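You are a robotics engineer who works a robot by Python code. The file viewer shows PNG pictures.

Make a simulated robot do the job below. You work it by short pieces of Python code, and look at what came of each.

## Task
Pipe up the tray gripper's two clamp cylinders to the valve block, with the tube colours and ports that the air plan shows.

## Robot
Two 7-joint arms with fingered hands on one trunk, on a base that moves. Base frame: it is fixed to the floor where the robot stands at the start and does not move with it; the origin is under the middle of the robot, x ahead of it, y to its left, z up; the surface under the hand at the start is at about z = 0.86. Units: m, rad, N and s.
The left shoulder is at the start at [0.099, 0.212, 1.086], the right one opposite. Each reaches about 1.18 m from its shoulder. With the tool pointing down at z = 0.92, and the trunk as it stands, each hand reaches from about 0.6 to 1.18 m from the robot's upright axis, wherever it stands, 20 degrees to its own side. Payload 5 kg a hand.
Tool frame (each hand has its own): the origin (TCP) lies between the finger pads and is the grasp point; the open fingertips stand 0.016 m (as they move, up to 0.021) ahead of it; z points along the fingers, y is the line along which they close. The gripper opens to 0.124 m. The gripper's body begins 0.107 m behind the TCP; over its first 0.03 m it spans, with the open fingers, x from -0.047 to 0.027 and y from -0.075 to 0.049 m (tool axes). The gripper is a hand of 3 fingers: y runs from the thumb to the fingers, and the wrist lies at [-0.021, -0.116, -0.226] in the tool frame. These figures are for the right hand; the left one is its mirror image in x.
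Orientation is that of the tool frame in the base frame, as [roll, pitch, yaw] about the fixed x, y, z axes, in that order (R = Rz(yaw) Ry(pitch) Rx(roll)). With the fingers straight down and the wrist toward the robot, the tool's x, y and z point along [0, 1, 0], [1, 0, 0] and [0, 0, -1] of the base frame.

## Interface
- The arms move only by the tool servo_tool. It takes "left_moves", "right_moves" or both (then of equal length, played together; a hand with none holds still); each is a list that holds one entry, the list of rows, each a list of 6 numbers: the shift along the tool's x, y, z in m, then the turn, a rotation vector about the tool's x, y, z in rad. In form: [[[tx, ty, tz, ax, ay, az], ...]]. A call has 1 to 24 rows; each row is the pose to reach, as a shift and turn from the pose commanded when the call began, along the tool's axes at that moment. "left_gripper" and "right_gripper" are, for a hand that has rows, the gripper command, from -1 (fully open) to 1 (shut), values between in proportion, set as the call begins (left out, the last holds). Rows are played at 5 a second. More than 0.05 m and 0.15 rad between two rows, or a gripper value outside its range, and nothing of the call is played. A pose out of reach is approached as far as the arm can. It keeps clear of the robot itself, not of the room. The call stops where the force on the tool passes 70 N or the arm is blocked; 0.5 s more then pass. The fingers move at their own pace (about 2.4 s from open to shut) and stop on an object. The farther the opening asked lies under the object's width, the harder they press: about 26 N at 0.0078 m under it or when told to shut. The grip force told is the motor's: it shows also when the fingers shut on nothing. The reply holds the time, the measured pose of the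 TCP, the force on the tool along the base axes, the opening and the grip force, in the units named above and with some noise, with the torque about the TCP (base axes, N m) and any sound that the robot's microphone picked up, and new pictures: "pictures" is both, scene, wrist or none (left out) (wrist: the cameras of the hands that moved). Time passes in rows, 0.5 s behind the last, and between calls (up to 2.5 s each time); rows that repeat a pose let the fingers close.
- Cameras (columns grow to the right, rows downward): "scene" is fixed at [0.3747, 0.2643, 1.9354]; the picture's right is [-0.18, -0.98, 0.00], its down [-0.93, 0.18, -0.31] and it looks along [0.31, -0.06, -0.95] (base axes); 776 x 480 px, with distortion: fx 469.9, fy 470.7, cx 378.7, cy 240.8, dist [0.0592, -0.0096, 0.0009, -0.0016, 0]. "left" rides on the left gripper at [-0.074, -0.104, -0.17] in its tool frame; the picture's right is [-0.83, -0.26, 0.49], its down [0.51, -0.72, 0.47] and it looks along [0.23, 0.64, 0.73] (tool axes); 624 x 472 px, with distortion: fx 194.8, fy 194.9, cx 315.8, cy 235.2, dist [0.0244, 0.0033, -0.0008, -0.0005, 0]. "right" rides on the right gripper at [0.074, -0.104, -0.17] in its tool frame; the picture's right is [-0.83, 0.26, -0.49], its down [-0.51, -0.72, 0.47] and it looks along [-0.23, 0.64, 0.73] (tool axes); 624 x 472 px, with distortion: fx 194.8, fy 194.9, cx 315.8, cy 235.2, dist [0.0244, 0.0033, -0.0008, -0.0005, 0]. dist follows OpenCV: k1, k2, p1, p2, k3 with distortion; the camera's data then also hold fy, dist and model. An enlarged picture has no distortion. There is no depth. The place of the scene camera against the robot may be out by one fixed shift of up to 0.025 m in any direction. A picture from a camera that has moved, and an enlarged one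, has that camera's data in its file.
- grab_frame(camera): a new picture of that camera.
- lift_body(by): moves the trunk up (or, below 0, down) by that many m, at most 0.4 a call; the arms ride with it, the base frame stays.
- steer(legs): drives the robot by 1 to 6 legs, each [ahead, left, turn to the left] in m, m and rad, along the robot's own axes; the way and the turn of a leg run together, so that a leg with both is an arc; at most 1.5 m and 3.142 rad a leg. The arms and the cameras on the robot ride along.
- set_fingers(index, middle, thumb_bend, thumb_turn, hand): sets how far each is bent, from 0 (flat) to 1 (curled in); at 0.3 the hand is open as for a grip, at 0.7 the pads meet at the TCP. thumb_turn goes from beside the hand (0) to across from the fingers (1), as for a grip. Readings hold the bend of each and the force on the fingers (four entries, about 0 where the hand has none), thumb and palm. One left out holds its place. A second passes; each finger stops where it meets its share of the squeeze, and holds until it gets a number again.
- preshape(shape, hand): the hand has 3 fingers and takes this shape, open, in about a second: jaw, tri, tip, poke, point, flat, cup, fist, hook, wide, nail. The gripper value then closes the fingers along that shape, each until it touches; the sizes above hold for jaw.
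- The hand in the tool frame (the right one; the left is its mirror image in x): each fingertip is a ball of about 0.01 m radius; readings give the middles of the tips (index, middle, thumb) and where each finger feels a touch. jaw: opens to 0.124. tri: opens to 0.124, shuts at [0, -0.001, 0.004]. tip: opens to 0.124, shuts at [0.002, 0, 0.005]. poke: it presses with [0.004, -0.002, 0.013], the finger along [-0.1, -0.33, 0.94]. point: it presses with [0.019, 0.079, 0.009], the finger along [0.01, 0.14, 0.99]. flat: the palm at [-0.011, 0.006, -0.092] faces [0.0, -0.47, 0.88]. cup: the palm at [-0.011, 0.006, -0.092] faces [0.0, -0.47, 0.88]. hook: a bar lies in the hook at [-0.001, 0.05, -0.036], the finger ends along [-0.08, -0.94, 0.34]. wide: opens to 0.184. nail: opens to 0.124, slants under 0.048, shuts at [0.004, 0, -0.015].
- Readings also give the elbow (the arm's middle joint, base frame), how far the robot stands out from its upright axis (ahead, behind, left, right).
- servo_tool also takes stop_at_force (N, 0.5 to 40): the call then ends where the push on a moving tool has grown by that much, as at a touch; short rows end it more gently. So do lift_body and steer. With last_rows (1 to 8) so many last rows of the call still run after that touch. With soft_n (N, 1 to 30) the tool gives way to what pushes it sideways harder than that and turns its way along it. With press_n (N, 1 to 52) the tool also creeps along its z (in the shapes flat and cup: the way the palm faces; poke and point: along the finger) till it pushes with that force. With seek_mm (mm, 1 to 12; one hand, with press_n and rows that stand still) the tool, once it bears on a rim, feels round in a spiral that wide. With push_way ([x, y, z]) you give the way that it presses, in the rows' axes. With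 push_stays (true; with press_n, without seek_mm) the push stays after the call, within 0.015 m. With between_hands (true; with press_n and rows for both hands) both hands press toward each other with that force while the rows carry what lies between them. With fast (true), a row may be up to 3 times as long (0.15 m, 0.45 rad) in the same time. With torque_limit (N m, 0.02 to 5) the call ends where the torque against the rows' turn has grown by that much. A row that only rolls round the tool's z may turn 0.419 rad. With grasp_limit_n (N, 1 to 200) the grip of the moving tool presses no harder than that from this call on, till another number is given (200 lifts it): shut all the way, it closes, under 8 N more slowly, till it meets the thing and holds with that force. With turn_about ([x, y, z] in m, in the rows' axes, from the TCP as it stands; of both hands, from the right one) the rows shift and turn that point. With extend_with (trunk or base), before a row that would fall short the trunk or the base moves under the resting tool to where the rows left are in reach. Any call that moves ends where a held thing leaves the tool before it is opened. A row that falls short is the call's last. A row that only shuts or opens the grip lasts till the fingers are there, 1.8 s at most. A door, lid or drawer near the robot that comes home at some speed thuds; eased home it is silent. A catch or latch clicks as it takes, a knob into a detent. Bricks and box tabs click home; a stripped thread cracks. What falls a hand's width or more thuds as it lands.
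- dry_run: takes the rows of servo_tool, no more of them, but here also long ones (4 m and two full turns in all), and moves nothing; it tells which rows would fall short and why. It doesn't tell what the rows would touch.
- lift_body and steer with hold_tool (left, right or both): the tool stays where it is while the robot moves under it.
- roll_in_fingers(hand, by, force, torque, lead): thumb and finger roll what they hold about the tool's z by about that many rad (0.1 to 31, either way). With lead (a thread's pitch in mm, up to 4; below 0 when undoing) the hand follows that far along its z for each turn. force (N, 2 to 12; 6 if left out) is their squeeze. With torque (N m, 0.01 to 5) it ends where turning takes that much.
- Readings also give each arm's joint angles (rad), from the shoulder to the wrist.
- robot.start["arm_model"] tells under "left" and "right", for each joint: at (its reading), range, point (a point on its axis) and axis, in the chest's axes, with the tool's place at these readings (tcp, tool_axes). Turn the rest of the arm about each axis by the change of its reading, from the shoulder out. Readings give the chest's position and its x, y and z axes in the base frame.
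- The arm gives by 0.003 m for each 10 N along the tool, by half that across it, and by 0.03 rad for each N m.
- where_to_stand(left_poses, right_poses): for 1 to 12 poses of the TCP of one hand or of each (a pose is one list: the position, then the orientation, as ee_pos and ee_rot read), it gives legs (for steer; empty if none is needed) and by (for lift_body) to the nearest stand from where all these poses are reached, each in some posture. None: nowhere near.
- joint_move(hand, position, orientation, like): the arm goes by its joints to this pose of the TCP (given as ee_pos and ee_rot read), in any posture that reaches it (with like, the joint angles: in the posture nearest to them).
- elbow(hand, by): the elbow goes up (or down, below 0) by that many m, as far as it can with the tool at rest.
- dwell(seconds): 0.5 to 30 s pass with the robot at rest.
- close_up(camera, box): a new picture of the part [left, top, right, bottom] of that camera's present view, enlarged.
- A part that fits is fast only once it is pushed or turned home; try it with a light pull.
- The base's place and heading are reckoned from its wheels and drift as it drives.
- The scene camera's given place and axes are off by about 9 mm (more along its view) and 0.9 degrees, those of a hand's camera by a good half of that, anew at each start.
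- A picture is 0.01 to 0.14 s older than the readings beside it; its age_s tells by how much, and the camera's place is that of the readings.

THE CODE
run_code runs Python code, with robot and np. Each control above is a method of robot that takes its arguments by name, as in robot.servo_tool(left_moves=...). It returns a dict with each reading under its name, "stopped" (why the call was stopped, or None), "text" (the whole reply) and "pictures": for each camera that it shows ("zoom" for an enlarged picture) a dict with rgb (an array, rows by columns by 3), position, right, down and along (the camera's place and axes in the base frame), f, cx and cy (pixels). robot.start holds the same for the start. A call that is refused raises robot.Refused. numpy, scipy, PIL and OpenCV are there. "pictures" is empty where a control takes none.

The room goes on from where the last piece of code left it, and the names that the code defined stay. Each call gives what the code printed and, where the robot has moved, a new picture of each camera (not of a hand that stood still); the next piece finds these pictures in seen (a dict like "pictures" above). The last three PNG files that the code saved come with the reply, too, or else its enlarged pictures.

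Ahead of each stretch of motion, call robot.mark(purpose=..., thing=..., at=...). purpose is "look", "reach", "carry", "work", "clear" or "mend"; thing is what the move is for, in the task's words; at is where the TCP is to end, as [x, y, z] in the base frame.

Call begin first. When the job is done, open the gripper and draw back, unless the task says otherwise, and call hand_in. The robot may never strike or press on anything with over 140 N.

Request:
begin()

```text
The code runs in /workdir/runs/start0.
time_s: 0.0
left_ee_pos: [0.5139, 0.4433, 1.2073]
left_ee_rot: [-3.141, 0.001, 1.569]
left_ft_force: [-0.3, -0.6, 0.1]
left_ft_torque: [0.0, -0.01, -0.01]
left_grip_width: 0.1235
left_gripper_force: 0.0
left_shape: jaw
left_bend: [0.3, 0.3, 0.3, 0.97]
left_finger forces: [0.0, 0.0, 0.0, 0.0, 0.0, 0.0]
left_fingertips: [[-0.0088, 0.0715, 0.0038], [0.0156, 0.0718, 0.0049], [-0.0007, -0.0724, 0.0028]]
left_joint angles: [0.86, 1.714, 0.559, 2.094, 1.754, -1.625, 0.597]
left_elbow: [0.1088, 0.6801, 1.1769]
right_ee_pos: [0.7734, -0.0387, 1.2153]
right_ee_rot: [3.141, 0.0, 1.57]
right_ft_force: [0.3, 0.7, -0.1]
right_ft_torque: [0.01, 0.03, -0.02]
right_grip_width: 0.1236
right_gripper_force: 0.2
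right_shape: jaw
right_bend: [0.3, 0.3, 0.3, 0.97]
right_finger forces: [0.0, 0.1, 0.0, 0.1, 0.0, 0.1]
right_fingertips: [[0.0093, 0.0716, 0.0037], [-0.0166, 0.0724, 0.0049], [-0.0005, -0.0721, 0.0016]]
right_joint angles: [2.279, 0.396, -0.864, 1.644, 1.028, -2.011, 0.935]
right_elbow: [0.5509, -0.3703, 1.1422]
trunk travel left (down, up): [-0.275, 0.288]
robot x, y, heading: [-0.0011, -0.0021, -0.003]
stands out: [0.869, 0.297, 0.768, 0.464]
chest position: [0.0823, 0.0012, 1.0981]
chest axes: [[0.8074, 0.0, -0.59], [0.0, 1.0, 0.0], [0.59, 0.0, 0.8074]]
at 0 s; pictures: scene, right, left
```

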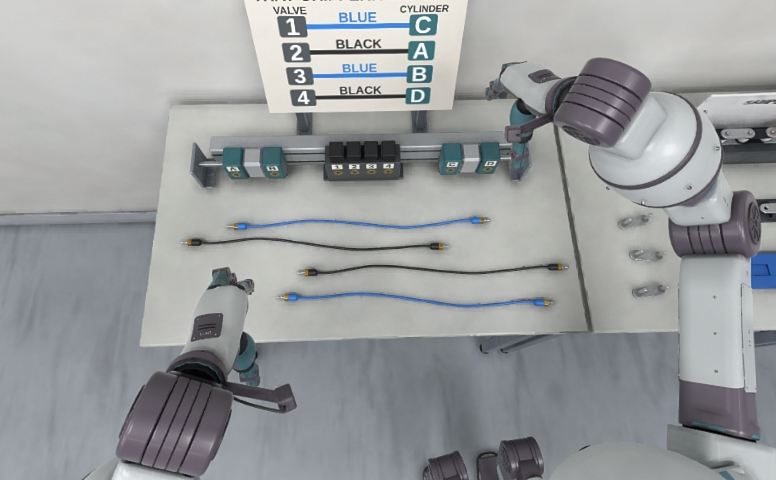

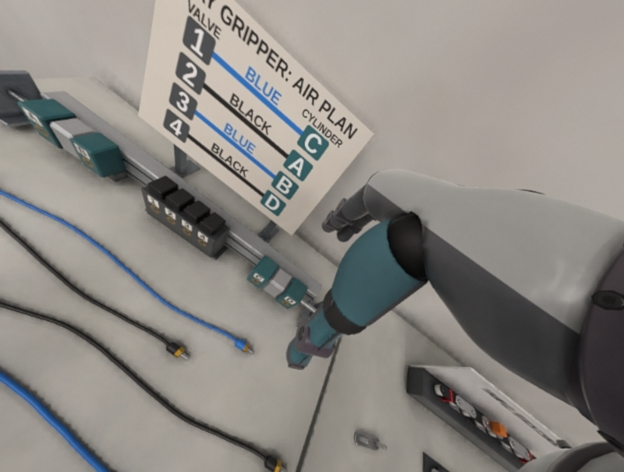

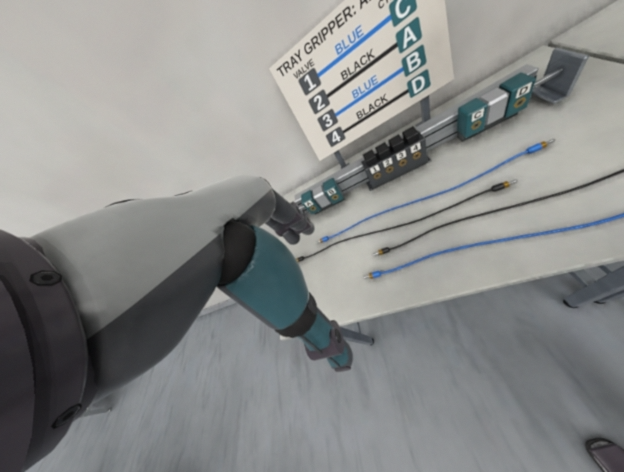

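```python
import cv2, json
from PIL import Image
print({k:(v if k not in('pictures','arm_model','text') else None) for k,v in robot.start.items()})
print(robot.start['arm_model'])
for k,v in robot.start['pictures'].items():
    print(k,{a:b for a,b in v.items() if a!='rgb'})
z=[]
for i,b in enumerate([[180,120,310,200],[310,120,440,200],[420,120,550,200]]):
    r=robot.close_up(camera='scene',box=b)
    p=r['pictures']['zoom']; z.append(p)
    print({a:b for a,b in p.items() if a!='rgb'},p['rgb'].shape)
    Image.fromarray(p['rgb']).save(f'z{i}.png')
```

```text
{'stopped': None, 'text': None, 'time_s': 0.0, 'left_ee_pos': [0.5139, 0.4433, 1.2073], 'left_ee_rot': [-3.141, 0.001, 1.569], 'left_ft_force': [-0.3, -0.6, 0.1], 'left_ft_torque': [0.0, -0.01, -0.01], 'left_grip_width': 0.1235, 'left_gripper_force': 0.0, 'left_shape': 'jaw', 'left_bend': [0.3, 0.3, 0.3, 0.97], 'left_finger forces': [0.0, 0.0, 0.0, 0.0, 0.0, 0.0], 'left_fingertips': [[-0.0088, 0.0715, 0.0038], [0.0156, 0.0718, 0.0049], [-0.0007, -0.0724, 0.0028]], 'left_joint angles': [0.86, 1.714, 0.559, 2.094, 1.754, -1.625, 0.597], 'left_elbow': [0.1088, 0.6801, 1.1769], 'right_ee_pos': [0.7734, -0.0387, 1.2153], 'right_ee_rot': [3.141, 0.0, 1.57], 'right_ft_force': [0.3, 0.7, -0.1], 'right_ft_torque': [0.01, 0.03, -0.02], 'right_grip_width': 0.1236, 'right_gripper_force': 0.2, 'right_shape': 'jaw', 'right_bend': [0.3, 0.3, 0.3, 0.97], 'right_finger forces': [0.0, 0.1, 0.0, 0.1, 0.0, 0.1], 'right_fingertips': [[0.0093, 0.0716, 0.0037], [-0.0166, 0.0724, 0.0049], [-0.0005, -0.0721, 0.0016]], 'right_joint angles': [2.279, 0.396, -0.864, 1.644, 1.028, -2.011, 0.935], 'right_elbow': [0.5509, -0.3703, 1.1422], 'trunk travel left (down, up)': [-0.275, 0.288], 'robot x, y, heading': [-0.0011, -0.0021, -0.003], 'stands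 out': [0.869, 0.297, 0.768, 0.464], 'chest position': [0.0823, 0.0012, 1.0981], 'chest axes': [[0.8074, 0.0, -0.59], [0.0, 1.0, 0.0], [0.59, 0.0, 0.8074]], 'pictures': None, 'arm_model': None}
{'left': {'at': [0.86097, 1.71304, 0.55816, 2.09509, 1.75336, -1.62455, 0.59603], 'range': [[-1.15192, 2.96706], [-0.40143, 2.56563], [-2.56563, 2.56563], [0.03491, 2.51327], [-2.86234, 2.86234], [-2.00713, 2.00713], [-3.00197, 3.00197]], 'point': [[0.02, 0.1279, 0.0], [0.02, 0.2117, 0.0], [0.0046, 0.3538, 0.0133], [-0.0259, 0.6826, 0.0796], [0.0001, 0.6328, 0.2141], [0.0566, 0.4645, 0.4563], [0.1093, 0.4645, 0.4404]], 'axis': [[0.0, -1.0, 0.0], [0.6517, 0.0, 0.7585], [0.1075, -0.9899, -0.0924], [0.982, 0.1203, -0.1455], [-0.1881, 0.5605, -0.8065], [-0.1631, -0.8276, -0.5371], [-0.957, 0.0004, 0.29]], 'slides': [False, False, False, False, False, False, False], 'tcp': [0.2831, 0.4431, 0.3425], 'tool_axes': [[0.0003, 1.0, -0.0002], [0.8076, -0.0002, 0.5898], [0.5898, -0.0003, -0.8076]]}, 'right': {'at': [2.27905, 0.39532, -0.86394, 1.64462, 1.02887, -2.0101, 0.93515], 'range': [[-1.15192, 2.96706], [-0.40143, 2.56563], [-2.56563, 2.56563], [0.03491, 2.51327], [-2.86234, 2.86234], [-2.00713, 2.00713], [-3.00197, 3.00197]], 'point': [[0.02, -0.128, 0.0], [0.02, -0.2117, 0.0], [0.1206, -0.267, 0.0862], [0.3481, -0.3708, 0.3118], [0.3372, -0.2798, 0.4252], [0.2618, -0.0611, 0.6166], [0.3144, -0.0611, 0.6007]], 'axis': [[0.0, -1.0, 0.0], [0.6505, 0.0, -0.7595], [0.7009, -0.3851, 0.6003], [-0.6846, -0.5993, 0.4149], [-0.2512, 0.7283, 0.6375], [0.2331, -0.5938, 0.7702], [0.9571, -0.0001, -0.2897]], 'slides': [False, False, False, False, False, False, False], 'tcp': [0.4883, -0.0398, 0.5028], 'tool_axes': [[0.0001, 1.0, 0.0], [0.8074, -0.0001, 0.59], [0.59, -0.0001, -0.8074]]}}
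scene {'position': array([0.3747, 0.2643, 1.9354]), 'right': array([-0.1844, -0.9829,  0.    ]), 'down': array([-0.9342,  0.1753, -0.3106]), 'along': array([ 0.3053, -0.0573, -0.9505]), 'f': 469.9, 'cx': 378.7, 'cy': 240.8, 'fy': 470.7, 'dist': array([ 0.0592, -0.0096,  0.0009, -0.0016,  0.    ]), 'model': 'radial', 'age_s': 0.088}
right {'position': array([0.6712, 0.035 , 1.3866]), 'right': array([ 0.2615, -0.8294,  0.4936]), 'down': array([-0.7219, -0.5075, -0.4704]), 'along': array([ 0.6407, -0.2333, -0.7315]), 'f': 194.8, 'cx': 315.8, 'cy': 235.2, 'fy': 194.9, 'dist': array([ 0.0244,  0.0033, -0.0008, -0.0005,  0.    ]), 'model': 'radial', 'age_s': 0.031}
left {'position': array([0.4108, 0.3693, 1.3778]), 'right': array([-0.2618, -0.8294, -0.4935]), 'down': array([-0.7211,  0.5079, -0.4712]), 'along': array([ 0.6415,  0.2325, -0.7311]), 'f': 194.8, 'cx': 315.8, 'cy': 235.2, 'fy': 194.9, 'dist': array([ 0.0244,  0.0033, -0.0008, -0.0005,  0.    ]), 'model': 'radial', 'age_s': 0.043}
{'position': array([0.3747, 0.2643, 1.9354]), 'right': array([-0.1844, -0.9829,  0.    ]), 'down': array([-0.9342,  0.1753, -0.3106]), 'along': array([ 0.3053, -0.0573, -0.9505]), 'f': 2835.1, 'cx': 1186.2, 'cy': 724.0, 'age_s': 0.088} (481, 776, 3)
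{'position': array([0.3747, 0.2643, 1.9354]), 'right': array([-0.1844, -0.9829,  0.    ]), 'down': array([-0.9342,  0.1753, -0.3106]), 'along': array([ 0.3053, -0.0573, -0.9505]), 'f': 2808.9, 'cx': 409.7, 'cy': 721.0, 'age_s': 0.088} (481, 776, 3)
{'position': array([0.3747, 0.2643, 1.9354]), 'right': array([-0.1844, -0.9829,  0.    ]), 'down': array([-0.9342,  0.1753, -0.3106]), 'along': array([ 0.3053, -0.0573, -0.9505]), 'f': 2824.6, 'cx': -247.6, 'cy': 723.5, 'age_s': 0.088} (481, 776, 3)
at 0 s; pictures: z0.png, z1.png, z2.png
```

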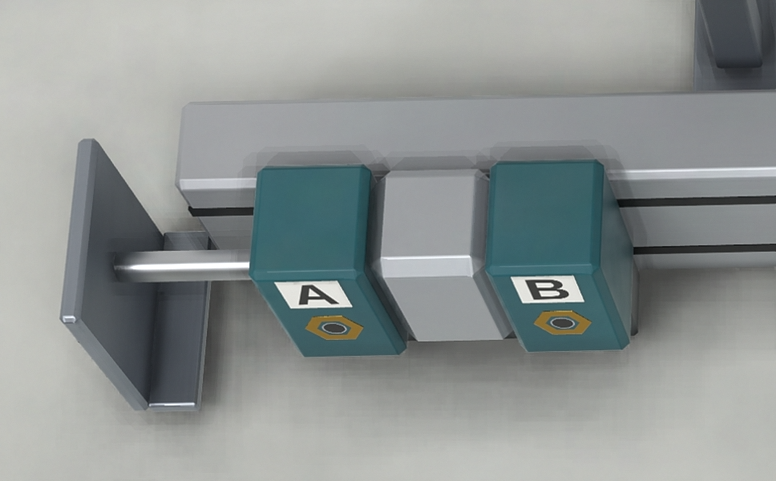

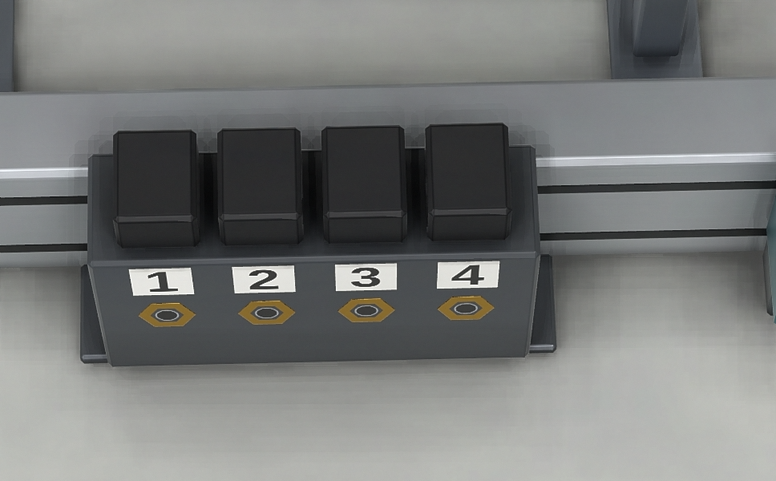

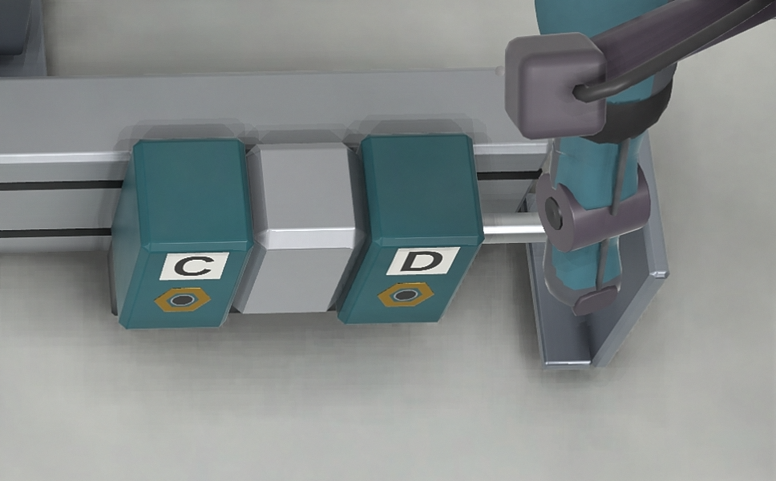

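```python
Z={}
def cu(cam,b,name):
    r=robot.close_up(camera=cam,box=b)
    p=r['pictures']['zoom']; Z[name]=p
    Image.fromarray(p['rgb']).save(f'{name}.png')
    return p
Z['sAB'],Z['sV'],Z['sCD']=z
cu('scene',[170,200,330,310],'sL')
cu('scene',[420,200,590,315],'sR')
cu('scene',[230,0,480,140],'splan')
```

```text
at 0 s; pictures: sL.png, sR.png, splan.png
```

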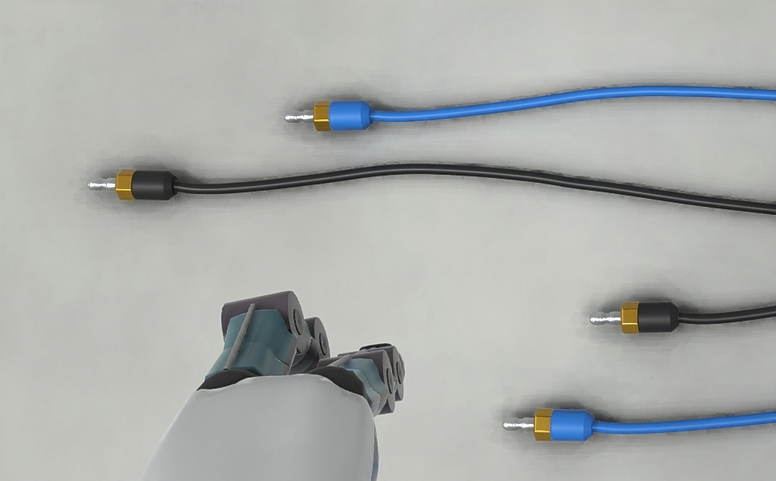

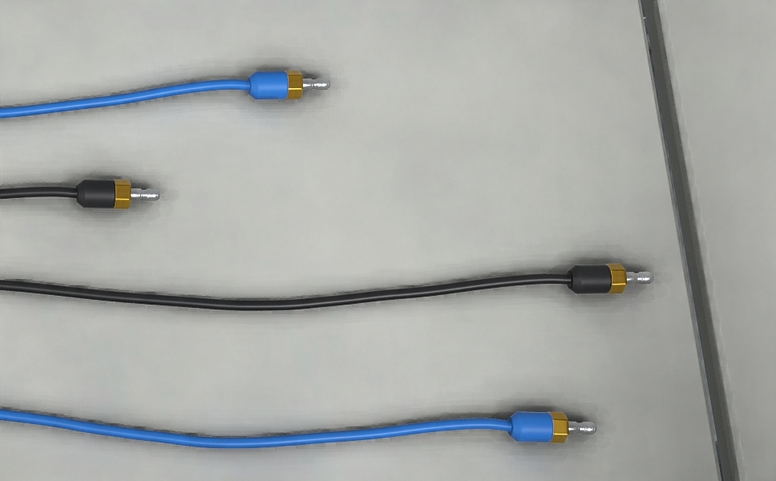

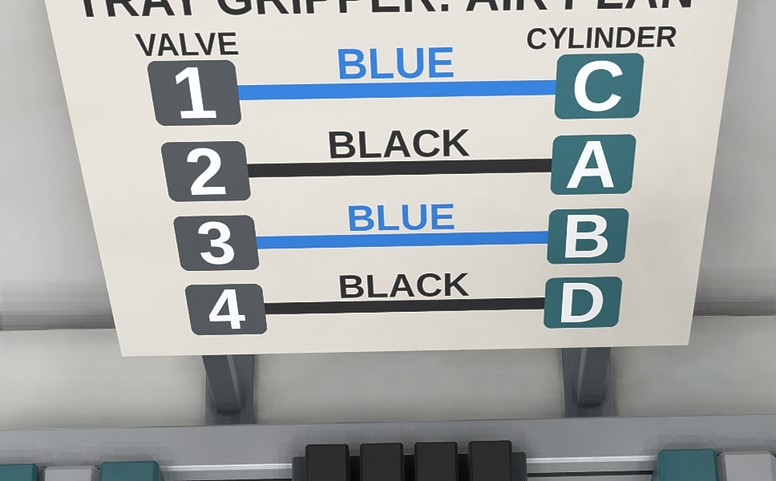

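```python
cu('left',[350,120,440,200],'lV')
cu('left',[440,60,560,160],'lCD')
cu('left',[280,165,360,225],'lAB')
```

```text
at 0 s; pictures: lV.png, lCD.png, lAB.png
```

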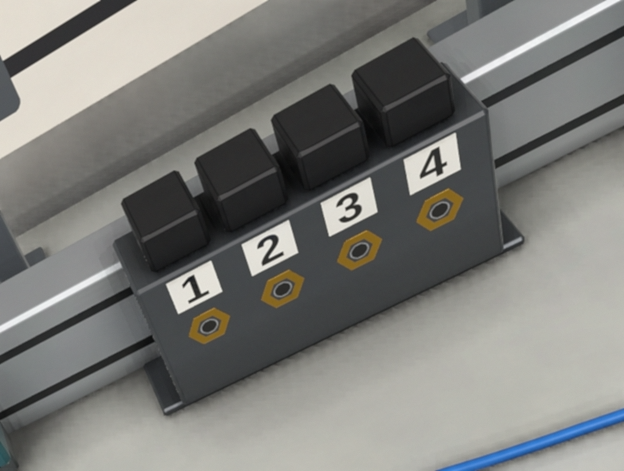

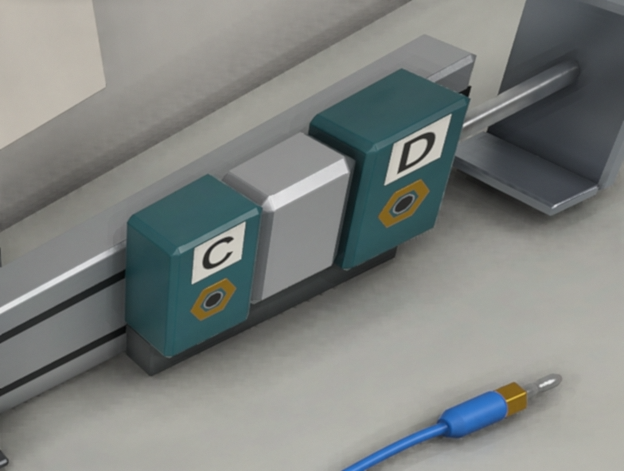

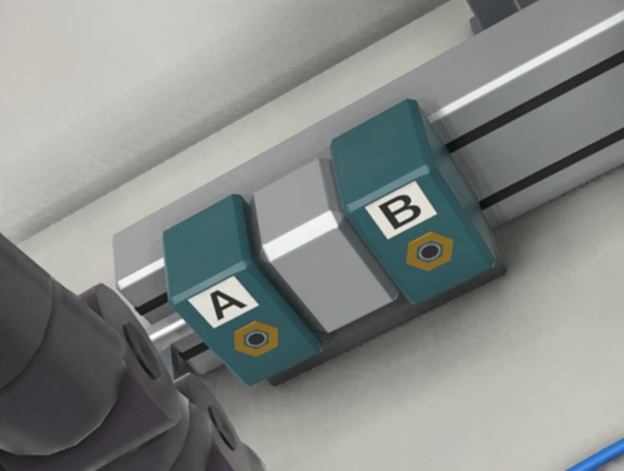

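```python
cu('right',[130,170,240,265],'rV')
cu('right',[235,245,325,320],'rCD')
cu('right',[10,90,135,190],'rAB')
```

```text
at 0 s; pictures: rV.png, rCD.png, rAB.png
```

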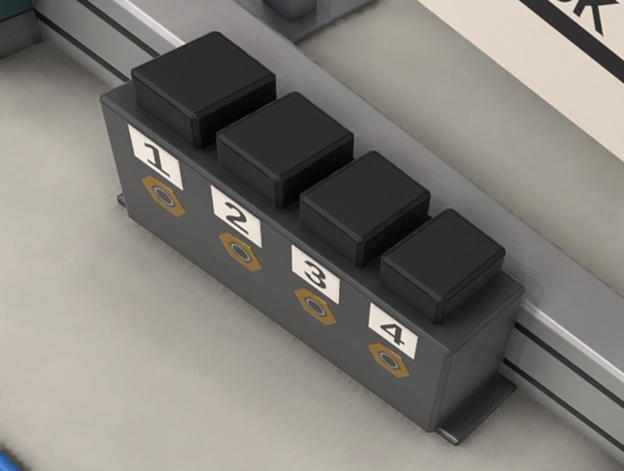

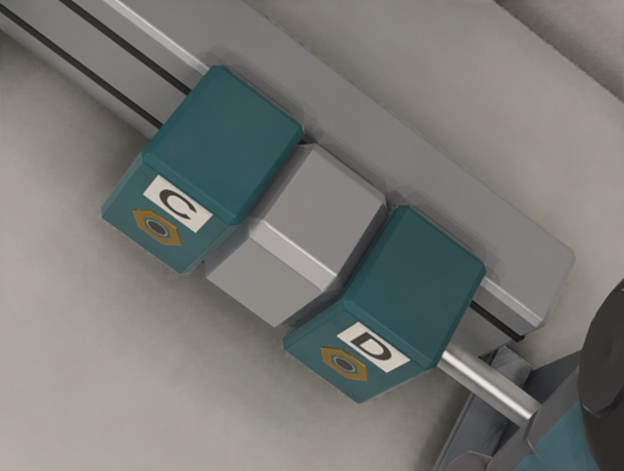

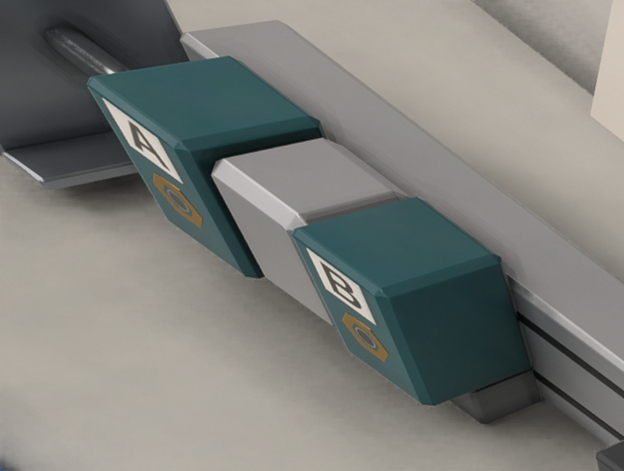

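```python
from scipy.spatial.transform import Rotation as Rot
from scipy.optimize import least_squares
np.set_printoptions(precision=4,suppress=True,linewidth=160)
def ray(p,u,v):
    if 'dist' in p and p.get('dist') is not None:
        K=np.array([[p['f'],0,p['cx']],[0,p.get('fy',p['f']),p['cy']],[0,0,1]])
        x,y=cv2.undistortPoints(np.array([[[u,v]]],float),K,np.array(p['dist']))[0,0]
    else:
        x,y=(u-p['cx'])/p['f'],(v-p['cy'])/p['f']
    d=np.array(p['right'])*x+np.array(p['down'])*y+np.array(p['along'])
    return np.array(p['position'],float),d/np.linalg.norm(d)
def proj(p,X):
    X=np.atleast_2d(X)-np.array(p['position'])
    c=np.stack([X@np.array(p['right']),X@np.array(p['down']),X@np.array(p['along'])],1)
    x,y=c[:,0]/c[:,2],c[:,1]/c[:,2]
    if 'dist' in p and p.get('dist') is not None:
        k1,k2,p1,p2,k3=p['dist']; r2=x*x+y*y; f=1+k1*r2+k2*r2**2+k3*r2**3
        x,y=x*f+2*p1*x*y+p2*(r2+2*x*x), y*f+p1*(r2+2*y*y)+2*p2*x*y
    return np.stack([p['f']*x+p['cx'],p.get('fy',p['f'])*y+p['cy']],1)
def tri(rays):
    A=np.zeros((3,3));b=np.zeros(3)
    for o,d in rays:
        M=np.eye(3)-np.outer(d,d);A+=M;b+=M@o
    X=np.linalg.solve(A,b)
    return X,[np.linalg.norm(np.cross(X-o,d)) for o,d in rays]
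def onz(p,u,v,zz):
    o,d=ray(p,u,v);return o+d*(zz-o[2])/d[2]
obs={'A':[('sAB',334,328),('lAB',256,339),('rAB',178,200)],
'B':[('sAB',562,323),('lAB',429,251),('rAB',364,337)],
'1':[('sV',167,315),('lV',209,326),('rV',164,196)],
'2':[('sV',266,313),('lV',282,289),('rV',240,251)],
'3':[('sV',366,311),('lV',359,250),('rV',315,306)],
'4':[('sV',466,308),('lV',440,209),('rV',389,359)],
'C':[('sCD',182,300),('lCD',213,299),('rCD',157,228)],
'D':[('sCD',406,295),('lCD',404,203),('rCD',344,364)]}
for k,o in obs.items():
    rs=[ray(Z[n],u,v) for n,u,v in o]
    X,e=tri(rs); X2,e2=tri(rs[1:]); X3,e3=tri(rs[:2]);
    print(k,X,np.array(e),'|',X2,np.array(e2),'|',X3,np.array(e3))
cu('left',[480,125,570,205],'lpR')
cu('left',[290,220,400,295],'lpL')
cu('right',[150,320,300,472],'rpR')
```

```text
A [0.9388 0.4996 0.909 ] [0.0102 0.0059 0.006 ] | [0.9415 0.495  0.9113] [0.0027 0.0027] | [0.9196 0.4951 0.9285] [0.0062 0.0062]
B [0.9224 0.4095 0.911 ] [0.0097 0.0054 0.0058] | [0.9254 0.4053 0.9129] [0.0024 0.0024] | [0.9022 0.4077 0.9327] [0.0052 0.0052]
1 [0.8969 0.2602 0.9124] [0.009  0.0046 0.006 ] | [0.9004 0.2565 0.9131] [0.0024 0.0024] | [0.8772 0.2638 0.9345] [0.0035 0.0035]
2 [0.8899 0.2208 0.9132] [0.009  0.0044 0.0061] | [0.8937 0.2171 0.9135] [0.0024 0.0024] | [0.8706 0.2258 0.935 ] [0.0031 0.0031]
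3 [0.8828 0.1811 0.9139] [0.0089 0.0042 0.0062] | [0.8868 0.1773 0.9138] [0.0023 0.0023] | [0.8642 0.1875 0.9353] [0.0027 0.0027]
4 [0.8761 0.1414 0.9147] [0.0087 0.004  0.0063] | [0.8802 0.1375 0.9141] [0.0024 0.0024] | [0.8584 0.1488 0.9349] [0.0024 0.0024]
C [ 0.8501 -0.006   0.9169] [0.0085 0.0028 0.0065] | [ 0.8554 -0.0118  0.9134] [0.0014 0.0014] | [0.8359 0.0052 0.9339] [0.0015 0.0015]
D [ 0.8342 -0.0937  0.9192] [0.0081 0.0021 0.007 ] | [ 0.8406 -0.1018  0.9131] [0.0012 0.0012] | [ 0.8224 -0.0818  0.9329] [0.0012 0.0012]
at 0 s; pictures: lpR.png, lpL.png, rpR.png
```

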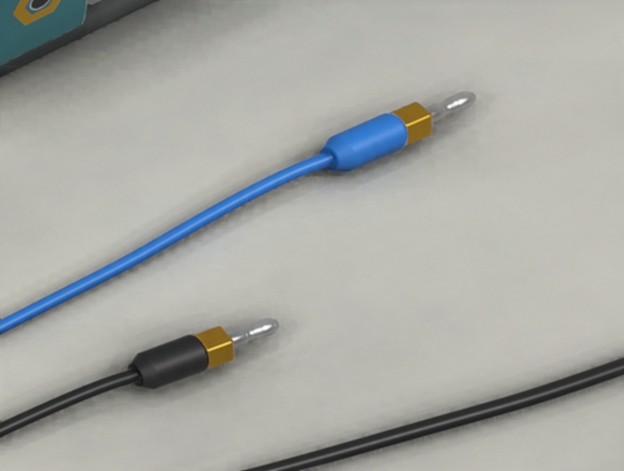

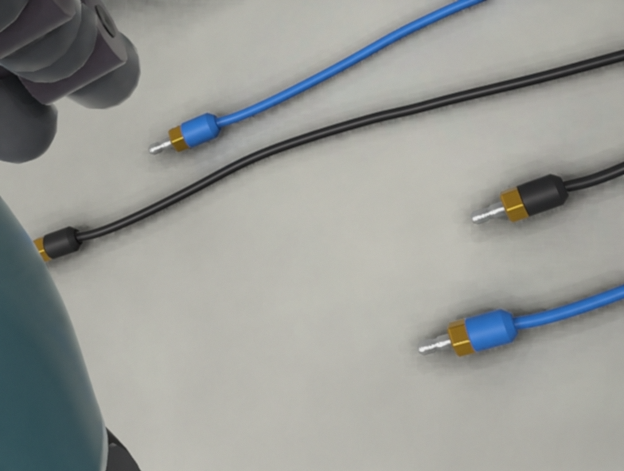

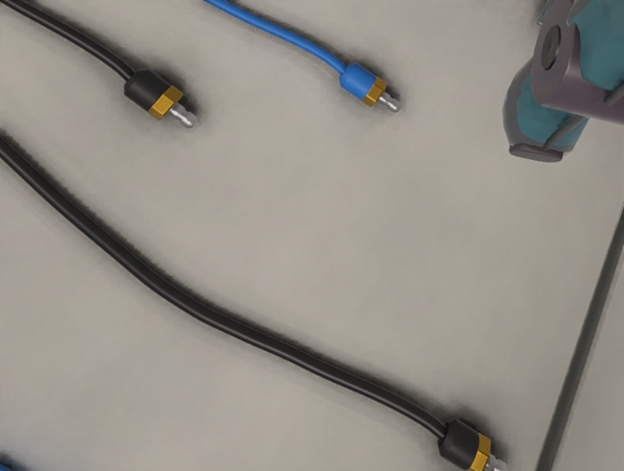

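```python
pobs={
'T1L':{'tip':[('sL',285,118),('lpL',150,151)],'br':[('sL',322,116),('lpL',178,138)],'bk':[('sL',371,116),('lpL',217,123)]},
'T2L':{'tip':[('sL',88,185)],'br':[('sL',125,184)],'bk':[('sL',175,186),('lpL',78,236)]},
'T3L':{'tip':[('sL',590,319),('lpL',473,219)],'br':[('sL',630,318),('lpL',513,204)],'bk':[('sL',679,317),('lpL',566,186)]},
'T4L':{'tip':[('sL',503,425),('lpL',419,350)],'br':[('sL',543,424),('lpL',460,337)],'bk':[('sL',594,426),('lpL',514,323)]},
'T1R':{'tip':[('sR',330,85),('lpR',475,97),('rpR',399,108)],'br':[('sR',295,85),('lpR',414,122),('rpR',375,92)],'bk':[('sR',249,85),('lpR',329,158),('rpR',344,70)]},
'T2R':{'tip':[('sR',160,195),('lpR',278,324),('rpR',195,124)],'br':[('sR',122,193),('lpR',215,347),('rpR',166,102)],'bk':[('sR',77,193),('lpR',136,374),('rpR',131,77)]},
'T3R':{'tip':[('sR',653,277)],'br':[('sR',617,278),('rpR',483,451)],'bk':[('sR',569,279),('rpR',444,432)]},
'T4R':{'tip':[('sR',597,428)],'br':[('sR',559,427)],'bk':[('sR',510,426)]}}
def corr(p,c):
    # c: shift (cam axes) and rotvec (cam axes)
    Rc=np.stack([p['right'],p['down'],p['along']],1)
    U,_,Vt=np.linalg.svd(Rc);Rc=U@Vt
    R2=Rc@Rot.from_rotvec(c[3:]).as_matrix()
    q=dict(p);q['position']=np.array(p['position'])+Rc@c[:3]
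    q['right'],q['down'],q['along']=R2[:,0],R2[:,1],R2[:,2]
    return q
pts=[(k,o) for k,o in obs.items()]+[(k+'_'+n,o) for k,d in pobs.items() for n,o in d.items()]
ci={'s':0,'l':1,'r':2}
def unpack(x):
    C=x[:18].reshape(3,6);zp,zt=x[18],x[19]
    P={k:np.array([x[20+2*i],x[21+2*i],zp if len(k)==1 else zt]) for i,(k,o) in enumerate(pts)}
    return C,P
def res(x):
    C,P=unpack(x);r=[]
    for k,o in pts:
        for n,u,v in o:
            q=corr(Z[n],C[ci[n[0]]]); s=1.0 if len(k)==1 else 2.5
            r+=list((proj(q,P[k])[0]-[u,v])/s)
    r+=list(C[0,:3]/0.013)+list(C[0,3:]/0.009)
    for j in(1,2): r+=list(C[j,:3]/0.003)+list(C[j,3:]/0.005)
    return np.array(r)
x0=np.r_[np.zeros(18),0.913,0.868,np.concatenate([onz(Z[o[0][0]],o[0][1],o[0][2],0.913 if len(k)==1 else 0.868)[:2] for k,o in pts])]
s=least_squares(res,x0);C,P=unpack(s.x)
print(C,s.cost,np.abs(s.fun).max())
for k in P:print(k,P[k])
cov=np.linalg.inv(s.jac.T@s.jac);print(np.sqrt(np.diag(cov))[:26])
for k in pobs:
    d=P[k+'_tip']-P[k+'_bk'];print(k,np.linalg.norm(d),np.degrees(np.arctan2(d[1],d[0])),np.linalg.norm(P[k+'_br']-P[k+'_bk']))
Q=np.array([P[k] for k in 'AB1234CD']);print(np.diff(Q,axis=0),np.linalg.norm(np.diff(Q,axis=0),axis=1))
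d=Q[0]-Q[-1];print(np.degrees(np.arctan2(d[1],d[0])))
```

```text
[[-0.0086 -0.0069  0.001   0.0027  0.0134  0.0058]
 [-0.0012 -0.0007 -0.0003  0.0024 -0.0033  0.001 ]
 [-0.0001  0.0018  0.0004  0.0022 -0.0063 -0.0012]] 8.372891804680458 1.4940751124357428
A [0.9359 0.4936 0.9188]
B [0.921  0.4054 0.9188]
1 [0.8966 0.2576 0.9188]
2 [0.8901 0.2186 0.9188]
3 [0.8835 0.1791 0.9188]
4 [0.8772 0.1395 0.9188]
C [ 0.8524 -0.0081  0.9188]
D [ 0.8377 -0.0968  0.9188]
T1L_tip [0.8286 0.54   0.8721]
T1L_br [0.826  0.5203 0.8721]
T1L_bk [0.8207 0.4941 0.8721]
T2L_tip [0.81   0.6481 0.8721]
T2L_br [0.8068 0.6285 0.8721]
T2L_bk [0.8007 0.6019 0.8721]
T3L_tip [0.6843 0.3925 0.8721]
T3L_br [0.681  0.372  0.8721]
T3L_bk [0.6763 0.3464 0.8721]
T4L_tip [0.6367 0.4451 0.8721]
T4L_br [0.6332 0.4248 0.8721]
T4L_bk [0.6271 0.3993 0.8721]
T1R_tip [ 0.725  -0.0839  0.8721]
T1R_br [ 0.7285 -0.0646  0.8721]
T1R_bk [ 0.7336 -0.0376  0.8721]
T2R_tip [0.6786 0.0291 0.8721]
T2R_br [0.6831 0.0496 0.8721]
T2R_bk [0.6887 0.0751 0.8721]
T3R_tip [ 0.5791 -0.2317  0.8721]
T3R_br [ 0.5834 -0.2122  0.8721]
T3R_bk [ 0.5868 -0.185   0.8721]
T4R_tip [ 0.5032 -0.1743  0.8721]
T4R_br [ 0.5077 -0.154   0.8721]
T4R_bk [ 0.5134 -0.1277  0.8721]
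[0.0055 0.0069 0.0061 0.0062 0.0052 0.0032 0.0025 0.0028 0.0023 0.0039 0.003  0.0028 0.0027 0.0024 0.0025 0.0038 0.0036 0.0032 0.0057 0.006  0.0051 0.0041
 0.0049 0.0034 0.0047 0.0027]
T1L 0.04659778314503402 80.1904802912041 0.026650995923962438
T2L 0.04713322497614575 78.6234537005532 0.027312484462132164
T3L 0.046826024904668445 80.1138949191438 0.026027238104419696
T4L 0.0467901464840777 78.20465965681836 0.026160557821303408
T1R 0.047142228052532126 -100.54704013329592 0.027505983560126915
T2R 0.04706426634141127 -102.47683226772872 0.026131975654931187
T3R 0.04730729729416892 -99.37979029474447 0.02743622282124041
T4R 0.047695743585519715 -102.39084828836903 0.026867526550446733
[[-0.0149 -0.0882  0.    ]
 [-0.0244 -0.1478  0.    ]
 [-0.0065 -0.039   0.    ]
 [-0.0066 -0.0395  0.    ]
 [-0.0063 -0.0396  0.    ]
 [-0.0248 -0.1476  0.    ]
 [-0.0147 -0.0887  0.    ]] [0.0895 0.1498 0.0396 0.04   0.0401 0.1496 0.0899]
80.55750235540754
at 0 s; pictures: none, as the robot has not moved
```

```python
AM=robot.start['arm_model']
def mkR(hand,a,beta):
    # a: horizontal unit vector of the plug (towards its nipple); hand leans back over the tube by beta
    a=np.array([a[0],a[1],0.]);a/=np.linalg.norm(a);up=np.array([0,0,1.])
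    z=-np.cos(beta)*up+np.sin(beta)*a
    y=np.cross(up,a) if hand=='right' else -np.cross(up,a)
    return np.stack([np.cross(y,z),y,z],1)
def pose(p,R): return list(map(float,p))+list(map(float,Rot.from_matrix(R).as_euler('xyz')))
th=np.radians(-9.44);nrm=np.array([np.cos(th),np.sin(th),0]);uu=np.array([-np.sin(th),np.cos(th),0])
plan=[('T1','1','C'),('T2','A','2'),('T3','4','D'),('T4','B','3')]
def allposes(beta):
    L=[];Rr=[]
    for t,pl,pr in plan:
        for h,e,pt,out in(('left','L',pl,L),('right','R',pr,Rr)):
            a=P[t+e+'_tip']-P[t+e+'_bk'];a/=np.linalg.norm(a)
            out.append(pose(P[t+e+'_bk']+0.014*a+[0,0,0.003],mkR(h,a,beta)))
            out.append(pose(P[pt]-0.017*nrm,mkR(h,nrm,beta)))
    return L,Rr
for b in(0,20,30,45):
    L,Rr=allposes(np.radians(b))
    r=robot.where_to_stand(left_poses=L,right_poses=Rr)
    print(b,r['text'])
```

```text
0 legs: [[0.225, 0.45, 0.0]]
by: 0.2
20 legs: [[0.15, 0.0, 0.0], [0.0, 0.0, -0.262]]
by: 0.2
30 legs: [[0.075, 0.15, 0.0], [0.0, 0.0, -0.262]]
by: 0.2
45 legs: [[0.0, 0.075, 0.0]]
by: 0.0
at 0 s; pictures: scene
```

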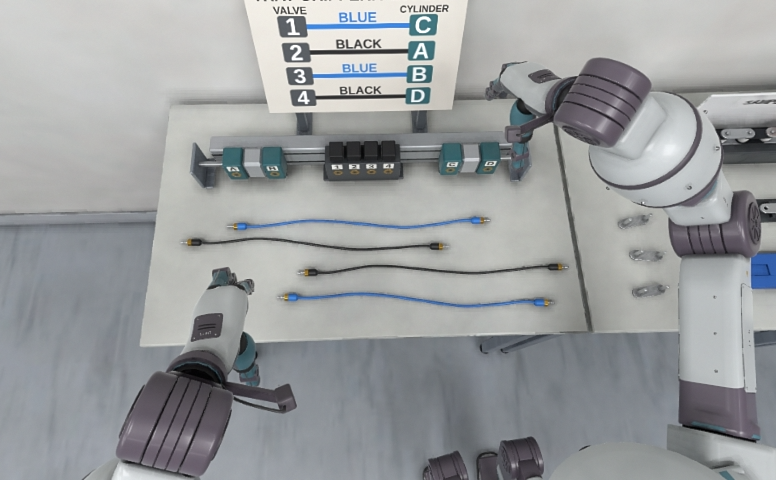

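```python
def rotm(ax,t):
    K=np.array([[0,-ax[2],ax[1]],[ax[2],0,-ax[0]],[-ax[1],ax[0],0]]);return np.eye(3)+np.sin(t)*K+(1-np.cos(t))*K@K
AMa={h:{k:np.array(v,float) for k,v in AM[h].items()} for h in AM}
for h in AMa: AMa[h]['axis']/=np.linalg.norm(AMa[h]['axis'],axis=1)[:,None]
def fk(h,q,jac=False):
    m=AMa[h];R=np.eye(3);t=np.zeros(3);pts=[];axs=[]
    for i in range(7):
        pts.append(R@m['point'][i]+t);axs.append(R@m['axis'][i])
        Ri=rotm(m['axis'][i],q[i]-m['at'][i]);ti=m['point'][i]-Ri@m['point'][i]
        t=R@ti+t;R=R@Ri
    p=R@m['tcp']+t;Rt=R@m['tool_axes'].T
    if jac:
        J=np.array([np.r_[np.cross(axs[i],p-pts[i]),axs[i]] for i in range(7)]).T
        return p,Rt,J,np.array(pts)
    return p,Rt
def ik(h,p,R,q0,it=80):
    m=AMa[h];lo,hi=m['range'][:,0],m['range'][:,1];q=np.array(q0,float)
    for k in range(it):
        pp,Rt,J,_=fk(h,q,True)
        e=np.r_[p-pp,Rot.from_matrix(R@Rt.T).as_rotvec()]
        Jp=J.T@np.linalg.inv(J@J.T+1e-4*np.eye(6))
        g=(np.exp(-(q-lo)/0.2)-np.exp(-(hi-q)/0.2))*(1.0 if k<it-10 else 0)
        dq=Jp@e+(np.eye(7)-Jp@J)@g*0.5
        n=np.abs(dq).max()
        if n>0.3:dq*=0.3/n
        q=np.clip(q+dq,lo,hi)
    pp,Rt,J,pts=fk(h,q,True)
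    err=np.linalg.norm(p-pp)+0.2*np.linalg.norm(Rot.from_matrix(R@Rt.T).as_rotvec())
    mg=np.minimum(q-lo,hi-q)
    return q,err,mg,pts
chp=np.array(robot.start['chest position']);chR=np.array(robot.start['chest axes']).T
def evalstand(bx,by,bh,beta,dz=0,verbose=False):
    Rb=Rot.from_euler('z',bh).as_matrix();cp=Rb@chp+[bx,by,dz];cR=Rb@chR
    L,Rr=allposes(beta);out=[]
    for h,PS in(('left',L),('right',Rr)):
        for ps in PS:
            p=cR.T@(np.array(ps[:3])-cp);R=cR.T@Rot.from_euler('xyz',ps[3:]).as_matrix()
            q,err,mg,pts=ik(h,p,R,AMa[h]['at'],50)
            out.append(mg.min() if err<0.003 else -err)
            if verbose:print(h,np.array(ps[:3]),q.round(2),round(err,3),mg.argmin(),round(mg.min(),2),(cR@pts[3]+cp).round(2))
    return np.array(out)
for b in(0,15,30,45):
    for st in[(0,0,0),(0,0.15,0),(0.0,0.3,th),(0.05,0.3,th),(0.1,0.3,th),(-0.05,0.3,th)]:
        print(b,np.round(st,2),evalstand(*st,np.radians(b)).round(2))
print(onz(robot.start['pictures']['scene'],143,346,0.862),onz(robot.start['pictures']['scene'],588,331,0.862))
```

```text
0 [0 0 0] [ 0.56  0.1   0.64 -0.07  0.37  0.03  0.33  0.05  0.46  0.68  0.45  0.47  0.03  0.65 -0.08  0.56]
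0 [0.   0.15 0.  ] [ 0.46 -0.04  0.57  0.    0.29 -0.14  0.19  0.03  0.4   0.61  0.32  0.69  0.1   0.58 -0.08  0.68]
0 [ 0.    0.3  -0.16] [ 0.49  0.01  0.59  0.21  0.22 -0.14  0.09  0.15  0.53  0.54  0.37  0.64  0.33  0.49  0.09  0.62]
0 [ 0.05  0.3  -0.16] [ 0.45  0.08  0.46  0.32  0.1  -0.08 -0.02  0.25  0.4   0.56  0.25  0.66  0.23  0.51  0.    0.64]
0 [ 0.1   0.3  -0.16] [ 0.32  0.15  0.34  0.41 -0.01 -0.03 -0.12  0.33  0.28  0.57  0.12  0.68  0.14  0.52 -0.07  0.66]
0 [-0.05  0.3  -0.16] [ 0.44 -0.09  0.57  0.06  0.35 -0.21  0.21  0.03  0.63  0.5   0.51  0.59  0.44  0.45  0.2   0.59]
15 [0 0 0] [ 0.54  0.24  0.62  0.18  0.3   0.15  0.23  0.25  0.39  0.78  0.37  0.54  0.07  0.76 -0.03  0.62]
15 [0.   0.15 0.  ] [ 0.42  0.08  0.54  0.2   0.26 -0.05  0.14  0.18  0.41  0.74  0.36  0.8   0.08  0.71 -0.07  0.8 ]
15 [ 0.    0.3  -0.16] [ 0.43  0.11  0.52  0.34  0.24 -0.06  0.08  0.27  0.49  0.68  0.41  0.78  0.28  0.63  0.05  0.76]
15 [ 0.05  0.3  -0.16] [ 0.41  0.17  0.39  0.43  0.12 -0.01 -0.02  0.35  0.4   0.69  0.28  0.78  0.17  0.65 -0.04  0.76]
15 [ 0.1   0.3  -0.16] [ 0.28  0.22  0.26  0.51  0.01  0.04 -0.11  0.42  0.27  0.7   0.16  0.78  0.07  0.66 -0.11  0.77]
15 [-0.05  0.3  -0.16] [ 0.38  0.03  0.53  0.24  0.25 -0.12  0.2   0.18  0.52  0.66  0.45  0.7   0.39  0.61  0.16  0.75]
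30 [0 0 0] [0.51 0.35 0.62 0.35 0.25 0.25 0.16 0.4  0.31 0.73 0.29 0.59 0.12 0.66 0.04 0.67]
30 [0.   0.15 0.  ] [ 0.37  0.18  0.51  0.34  0.25  0.04  0.11  0.31  0.3   0.71  0.28  0.85  0.08  0.7  -0.05  0.85]
30 [ 0.    0.3  -0.16] [0.34 0.19 0.47 0.45 0.12 0.02 0.1  0.37 0.39 0.87 0.32 0.86 0.24 0.83 0.03 0.91]
30 [ 0.05  0.3  -0.16] [ 0.38  0.24  0.34  0.53  0.1   0.06 -0.01  0.44  0.35  0.74  0.29  0.78  0.13  0.79 -0.05  0.76]
30 [ 0.1   0.3  -0.16] [ 0.27  0.28  0.21  0.6   0.06  0.09 -0.08  0.49  0.29  0.6   0.21  0.63  0.02  0.66 -0.12  0.61]
30 [-0.05  0.3  -0.16] [ 0.3   0.13  0.47  0.37  0.12 -0.04  0.21  0.3   0.42  0.86  0.35  0.79  0.36  0.81  0.15  0.85]
45 [0 0 0] [0.47 0.45 0.6  0.32 0.22 0.33 0.11 0.38 0.24 0.59 0.21 0.63 0.16 0.52 0.13 0.71]
45 [0.   0.15 0.  ] [ 0.3   0.26  0.46  0.39  0.12 -0.08  0.1   0.41  0.22  0.56  0.22  0.75  0.1   0.56 -0.02  0.7 ]
45 [ 0.    0.3  -0.16] [ 0.25 -0.    0.44  0.55 -0.01  0.07  0.06  0.44  0.29  0.73  0.24  0.78  0.23  0.78  0.04  0.76]
45 [ 0.05  0.3  -0.16] [ 0.27  0.29  0.31  0.62 -0.02  0.1   0.02  0.5   0.25  0.59  0.22  0.63  0.11  0.65 -0.05  0.61]
45 [ 0.1   0.3  -0.16] [ 0.27  0.32  0.18  0.58 -0.04  0.12 -0.05  0.49  0.21  0.46  0.2   0.5  -0.    0.52 -0.12  0.47]
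45 [-0.05  0.3  -0.16] [ 0.22  0.2   0.41  0.47 -0.   -0.17  0.09  0.38  0.32  0.88  0.27  0.87  0.29  0.93  0.16  0.91]
[0.5762 0.7541 0.862 ] [ 0.4251 -0.2218  0.862 ]
at 0 s; pictures: none, as the robot has not moved
```

```python
CMD={h:(np.array(robot.start[h+'_ee_pos']),Rot.from_euler('xyz',robot.start[h+'_ee_rot']).as_matrix()) for h in('left','right')}
def row(h,p,R):
    p0,R0=CMD[h]
    return list(map(float,np.r_[R0.T@(np.array(p)-p0),Rot.from_matrix(R0.T@R).as_rotvec()]))
def PR(ps):return np.array(ps[:3]),Rot.from_euler('xyz',ps[3:]).as_matrix()
for b in(30,40):
    L,Rr=allposes(np.radians(b))
    for h,PS in(('left',L),('right',Rr)):
        for i in range(4):
            g,R1=PR(PS[2*i]);q,R2=PR(PS[2*i+1])
            rows=[row(h,g+[0,0,.08],R1),row(h,g,R1),row(h,g+[0,0,.08],R1),row(h,q-0.04*nrm,R2),row(h,q,R2)]
            r=robot.dry_run(**{h+'_moves':[rows]})
            print(b,h,plan[i],r['text'][:400].replace('\n',' | '))
```

```text
30 left ('T1', '1', 'C') every row is in reach | left fingertips at the last pose, as now bent (base frame): [[0.863, 0.192, 0.911], [0.884, 0.188, 0.923], [0.892, 0.332, 0.917]]
30 left ('T2', 'A', '2') every row is in reach | left fingertips at the last pose, as now bent (base frame): [[0.901, 0.428, 0.911], [0.923, 0.424, 0.923], [0.931, 0.568, 0.918]]
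30 left ('T3', '4', 'D') every row is in reach | left fingertips at the last pose, as now bent (base frame): [[0.843, 0.074, 0.911], [0.865, 0.07, 0.923], [0.873, 0.214, 0.917]]
30 left ('T4', 'B', '3') every row is in reach | left fingertips at the last pose, as now bent (base frame): [[0.887, 0.34, 0.911], [0.909, 0.336, 0.923], [0.917, 0.48, 0.917]]
30 right ('T1', '1', 'C') every row is in reach | right fingertips at the last pose, as now bent (base frame): [[0.842, 0.065, 0.911], [0.864, 0.062, 0.923], [0.825, -0.077, 0.918]]
30 right ('T2', 'A', '2') every row is in reach | right fingertips at the last pose, as now bent (base frame): [[0.879, 0.291, 0.911], [0.901, 0.289, 0.923], [0.863, 0.149, 0.918]]
30 right ('T3', '4', 'D') every row is in reach | right fingertips at the last pose, as now bent (base frame): [[0.827, -0.024, 0.911], [0.849, -0.027, 0.923], [0.81, -0.166, 0.918]]
30 right ('T4', 'B', '3') every row is in reach | right fingertips at the last pose, as now bent (base frame): [[0.873, 0.252, 0.911], [0.895, 0.249, 0.923], [0.856, 0.11, 0.918]]
40 left ('T1', '1', 'C') every row is in reach | left fingertips at the last pose, as now bent (base frame): [[0.864, 0.192, 0.91], [0.884, 0.188, 0.925], [0.893, 0.332, 0.918]]
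40 left ('T2', 'A', '2') every row is in reach | left fingertips at the last pose, as now bent (base frame): [[0.903, 0.428, 0.91], [0.922, 0.424, 0.926], [0.932, 0.568, 0.918]]
40 left ('T3', '4', 'D') every row is in reach | left fingertips at the last pose, as now bent (base frame): [[0.845, 0.073, 0.91], [0.864, 0.07, 0.925], [0.874, 0.214, 0.917]]
40 left ('T4', 'B', '3') every row is in reach | left fingertips at the last pose, as now bent (base frame): [[0.888, 0.339, 0.91], [0.908, 0.336, 0.926], [0.917, 0.48, 0.918]]
40 right ('T1', '1', 'C') every row is in reach | right fingertips at the last pose, as now bent (base frame): [[0.843, 0.064, 0.911], [0.863, 0.062, 0.926], [0.825, -0.078, 0.918]]
40 right ('T2', 'A', '2') every row is in reach | right fingertips at the last pose, as now bent (base frame): [[0.881, 0.291, 0.91], [0.9, 0.289, 0.926], [0.863, 0.149, 0.918]]
40 right ('T3', '4', 'D') every row is in reach | right fingertips at the last pose, as now bent (base frame): [[0.828, -0.024, 0.911], [0.848, -0.026, 0.926], [0.811, -0.166, 0.918]]
40 right ('T4', 'B', '3') every row is in reach | right fingertips at the last pose, as now bent (base frame): [[0.874, 0.252, 0.91], [0.894, 0.249, 0.926], [0.856, 0.11, 0.918]]
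at 0 s; pictures: scene
```

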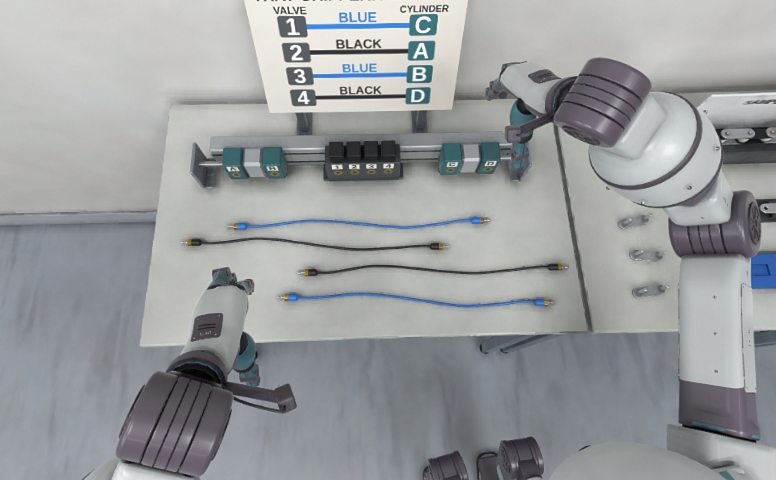

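```python
robot.mark(purpose='reach',thing='blue tube, both plugs',at=[0.823,0.508,0.875])
r1=robot.preshape(shape='tip',hand='left')
r2=robot.preshape(shape='tip',hand='right')
print(r2['text'])
```

```text
time_s: 1.8
left_ee_pos: [0.5139, 0.4433, 1.2073]
left_ee_rot: [-3.141, 0.001, 1.569]
left_ft_force: [0.0, -1.2, -0.1]
left_ft_torque: [0.0, 0.01, 0.0]
left_grip_width: 0.1189
left_gripper_force: 0.1
left_shape: tip
left_bend: [0.32, 0.93, 0.3, 0.97]
left_finger forces: [0.0, 0.0, 0.0, 0.0, 0.0, 0.0]
left_fingertips: [[-0.0011, 0.067, 0.0044], [0.0139, -0.0051, -0.057], [-0.0007, -0.0724, 0.0028]]
left_joint angles: [0.86, 1.714, 0.559, 2.094, 1.754, -1.625, 0.597]
left_elbow: [0.1088, 0.6801, 1.1769]
right_ee_pos: [0.7733, -0.0388, 1.2154]
right_ee_rot: [3.141, 0.0, 1.57]
right_ft_force: [0.0, -0.4, 0.0]
right_ft_torque: [-0.03, 0.01, 0.02]
right_grip_width: 0.1189
right_gripper_force: 0.1
right_shape: tip
right_bend: [0.32, 0.9, 0.3, 0.97]
right_finger forces: [0.0, 0.0, 0.0, 0.1, 0.0, 0.0]
right_fingertips: [[0.001, 0.0669, 0.004], [-0.0128, -0.0033, -0.0511], [-0.0005, -0.0721, 0.0016]]
right_joint angles: [2.279, 0.396, -0.864, 1.644, 1.028, -2.011, 0.935]
right_elbow: [0.5509, -0.3703, 1.1422]
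trunk travel left (down, up): [-0.275, 0.288]
robot x, y, heading: [-0.0011, -0.0021, -0.003]
stands out: [0.854, 0.297, 0.768, 0.464]
chest position: [0.0823, 0.0012, 1.0981]
chest axes: [[0.8074, 0.0, -0.59], [0.0, 1.0, 0.0], [0.59, 0.0, 0.8074]]
at 2 s; pictures: scene, right, left
```

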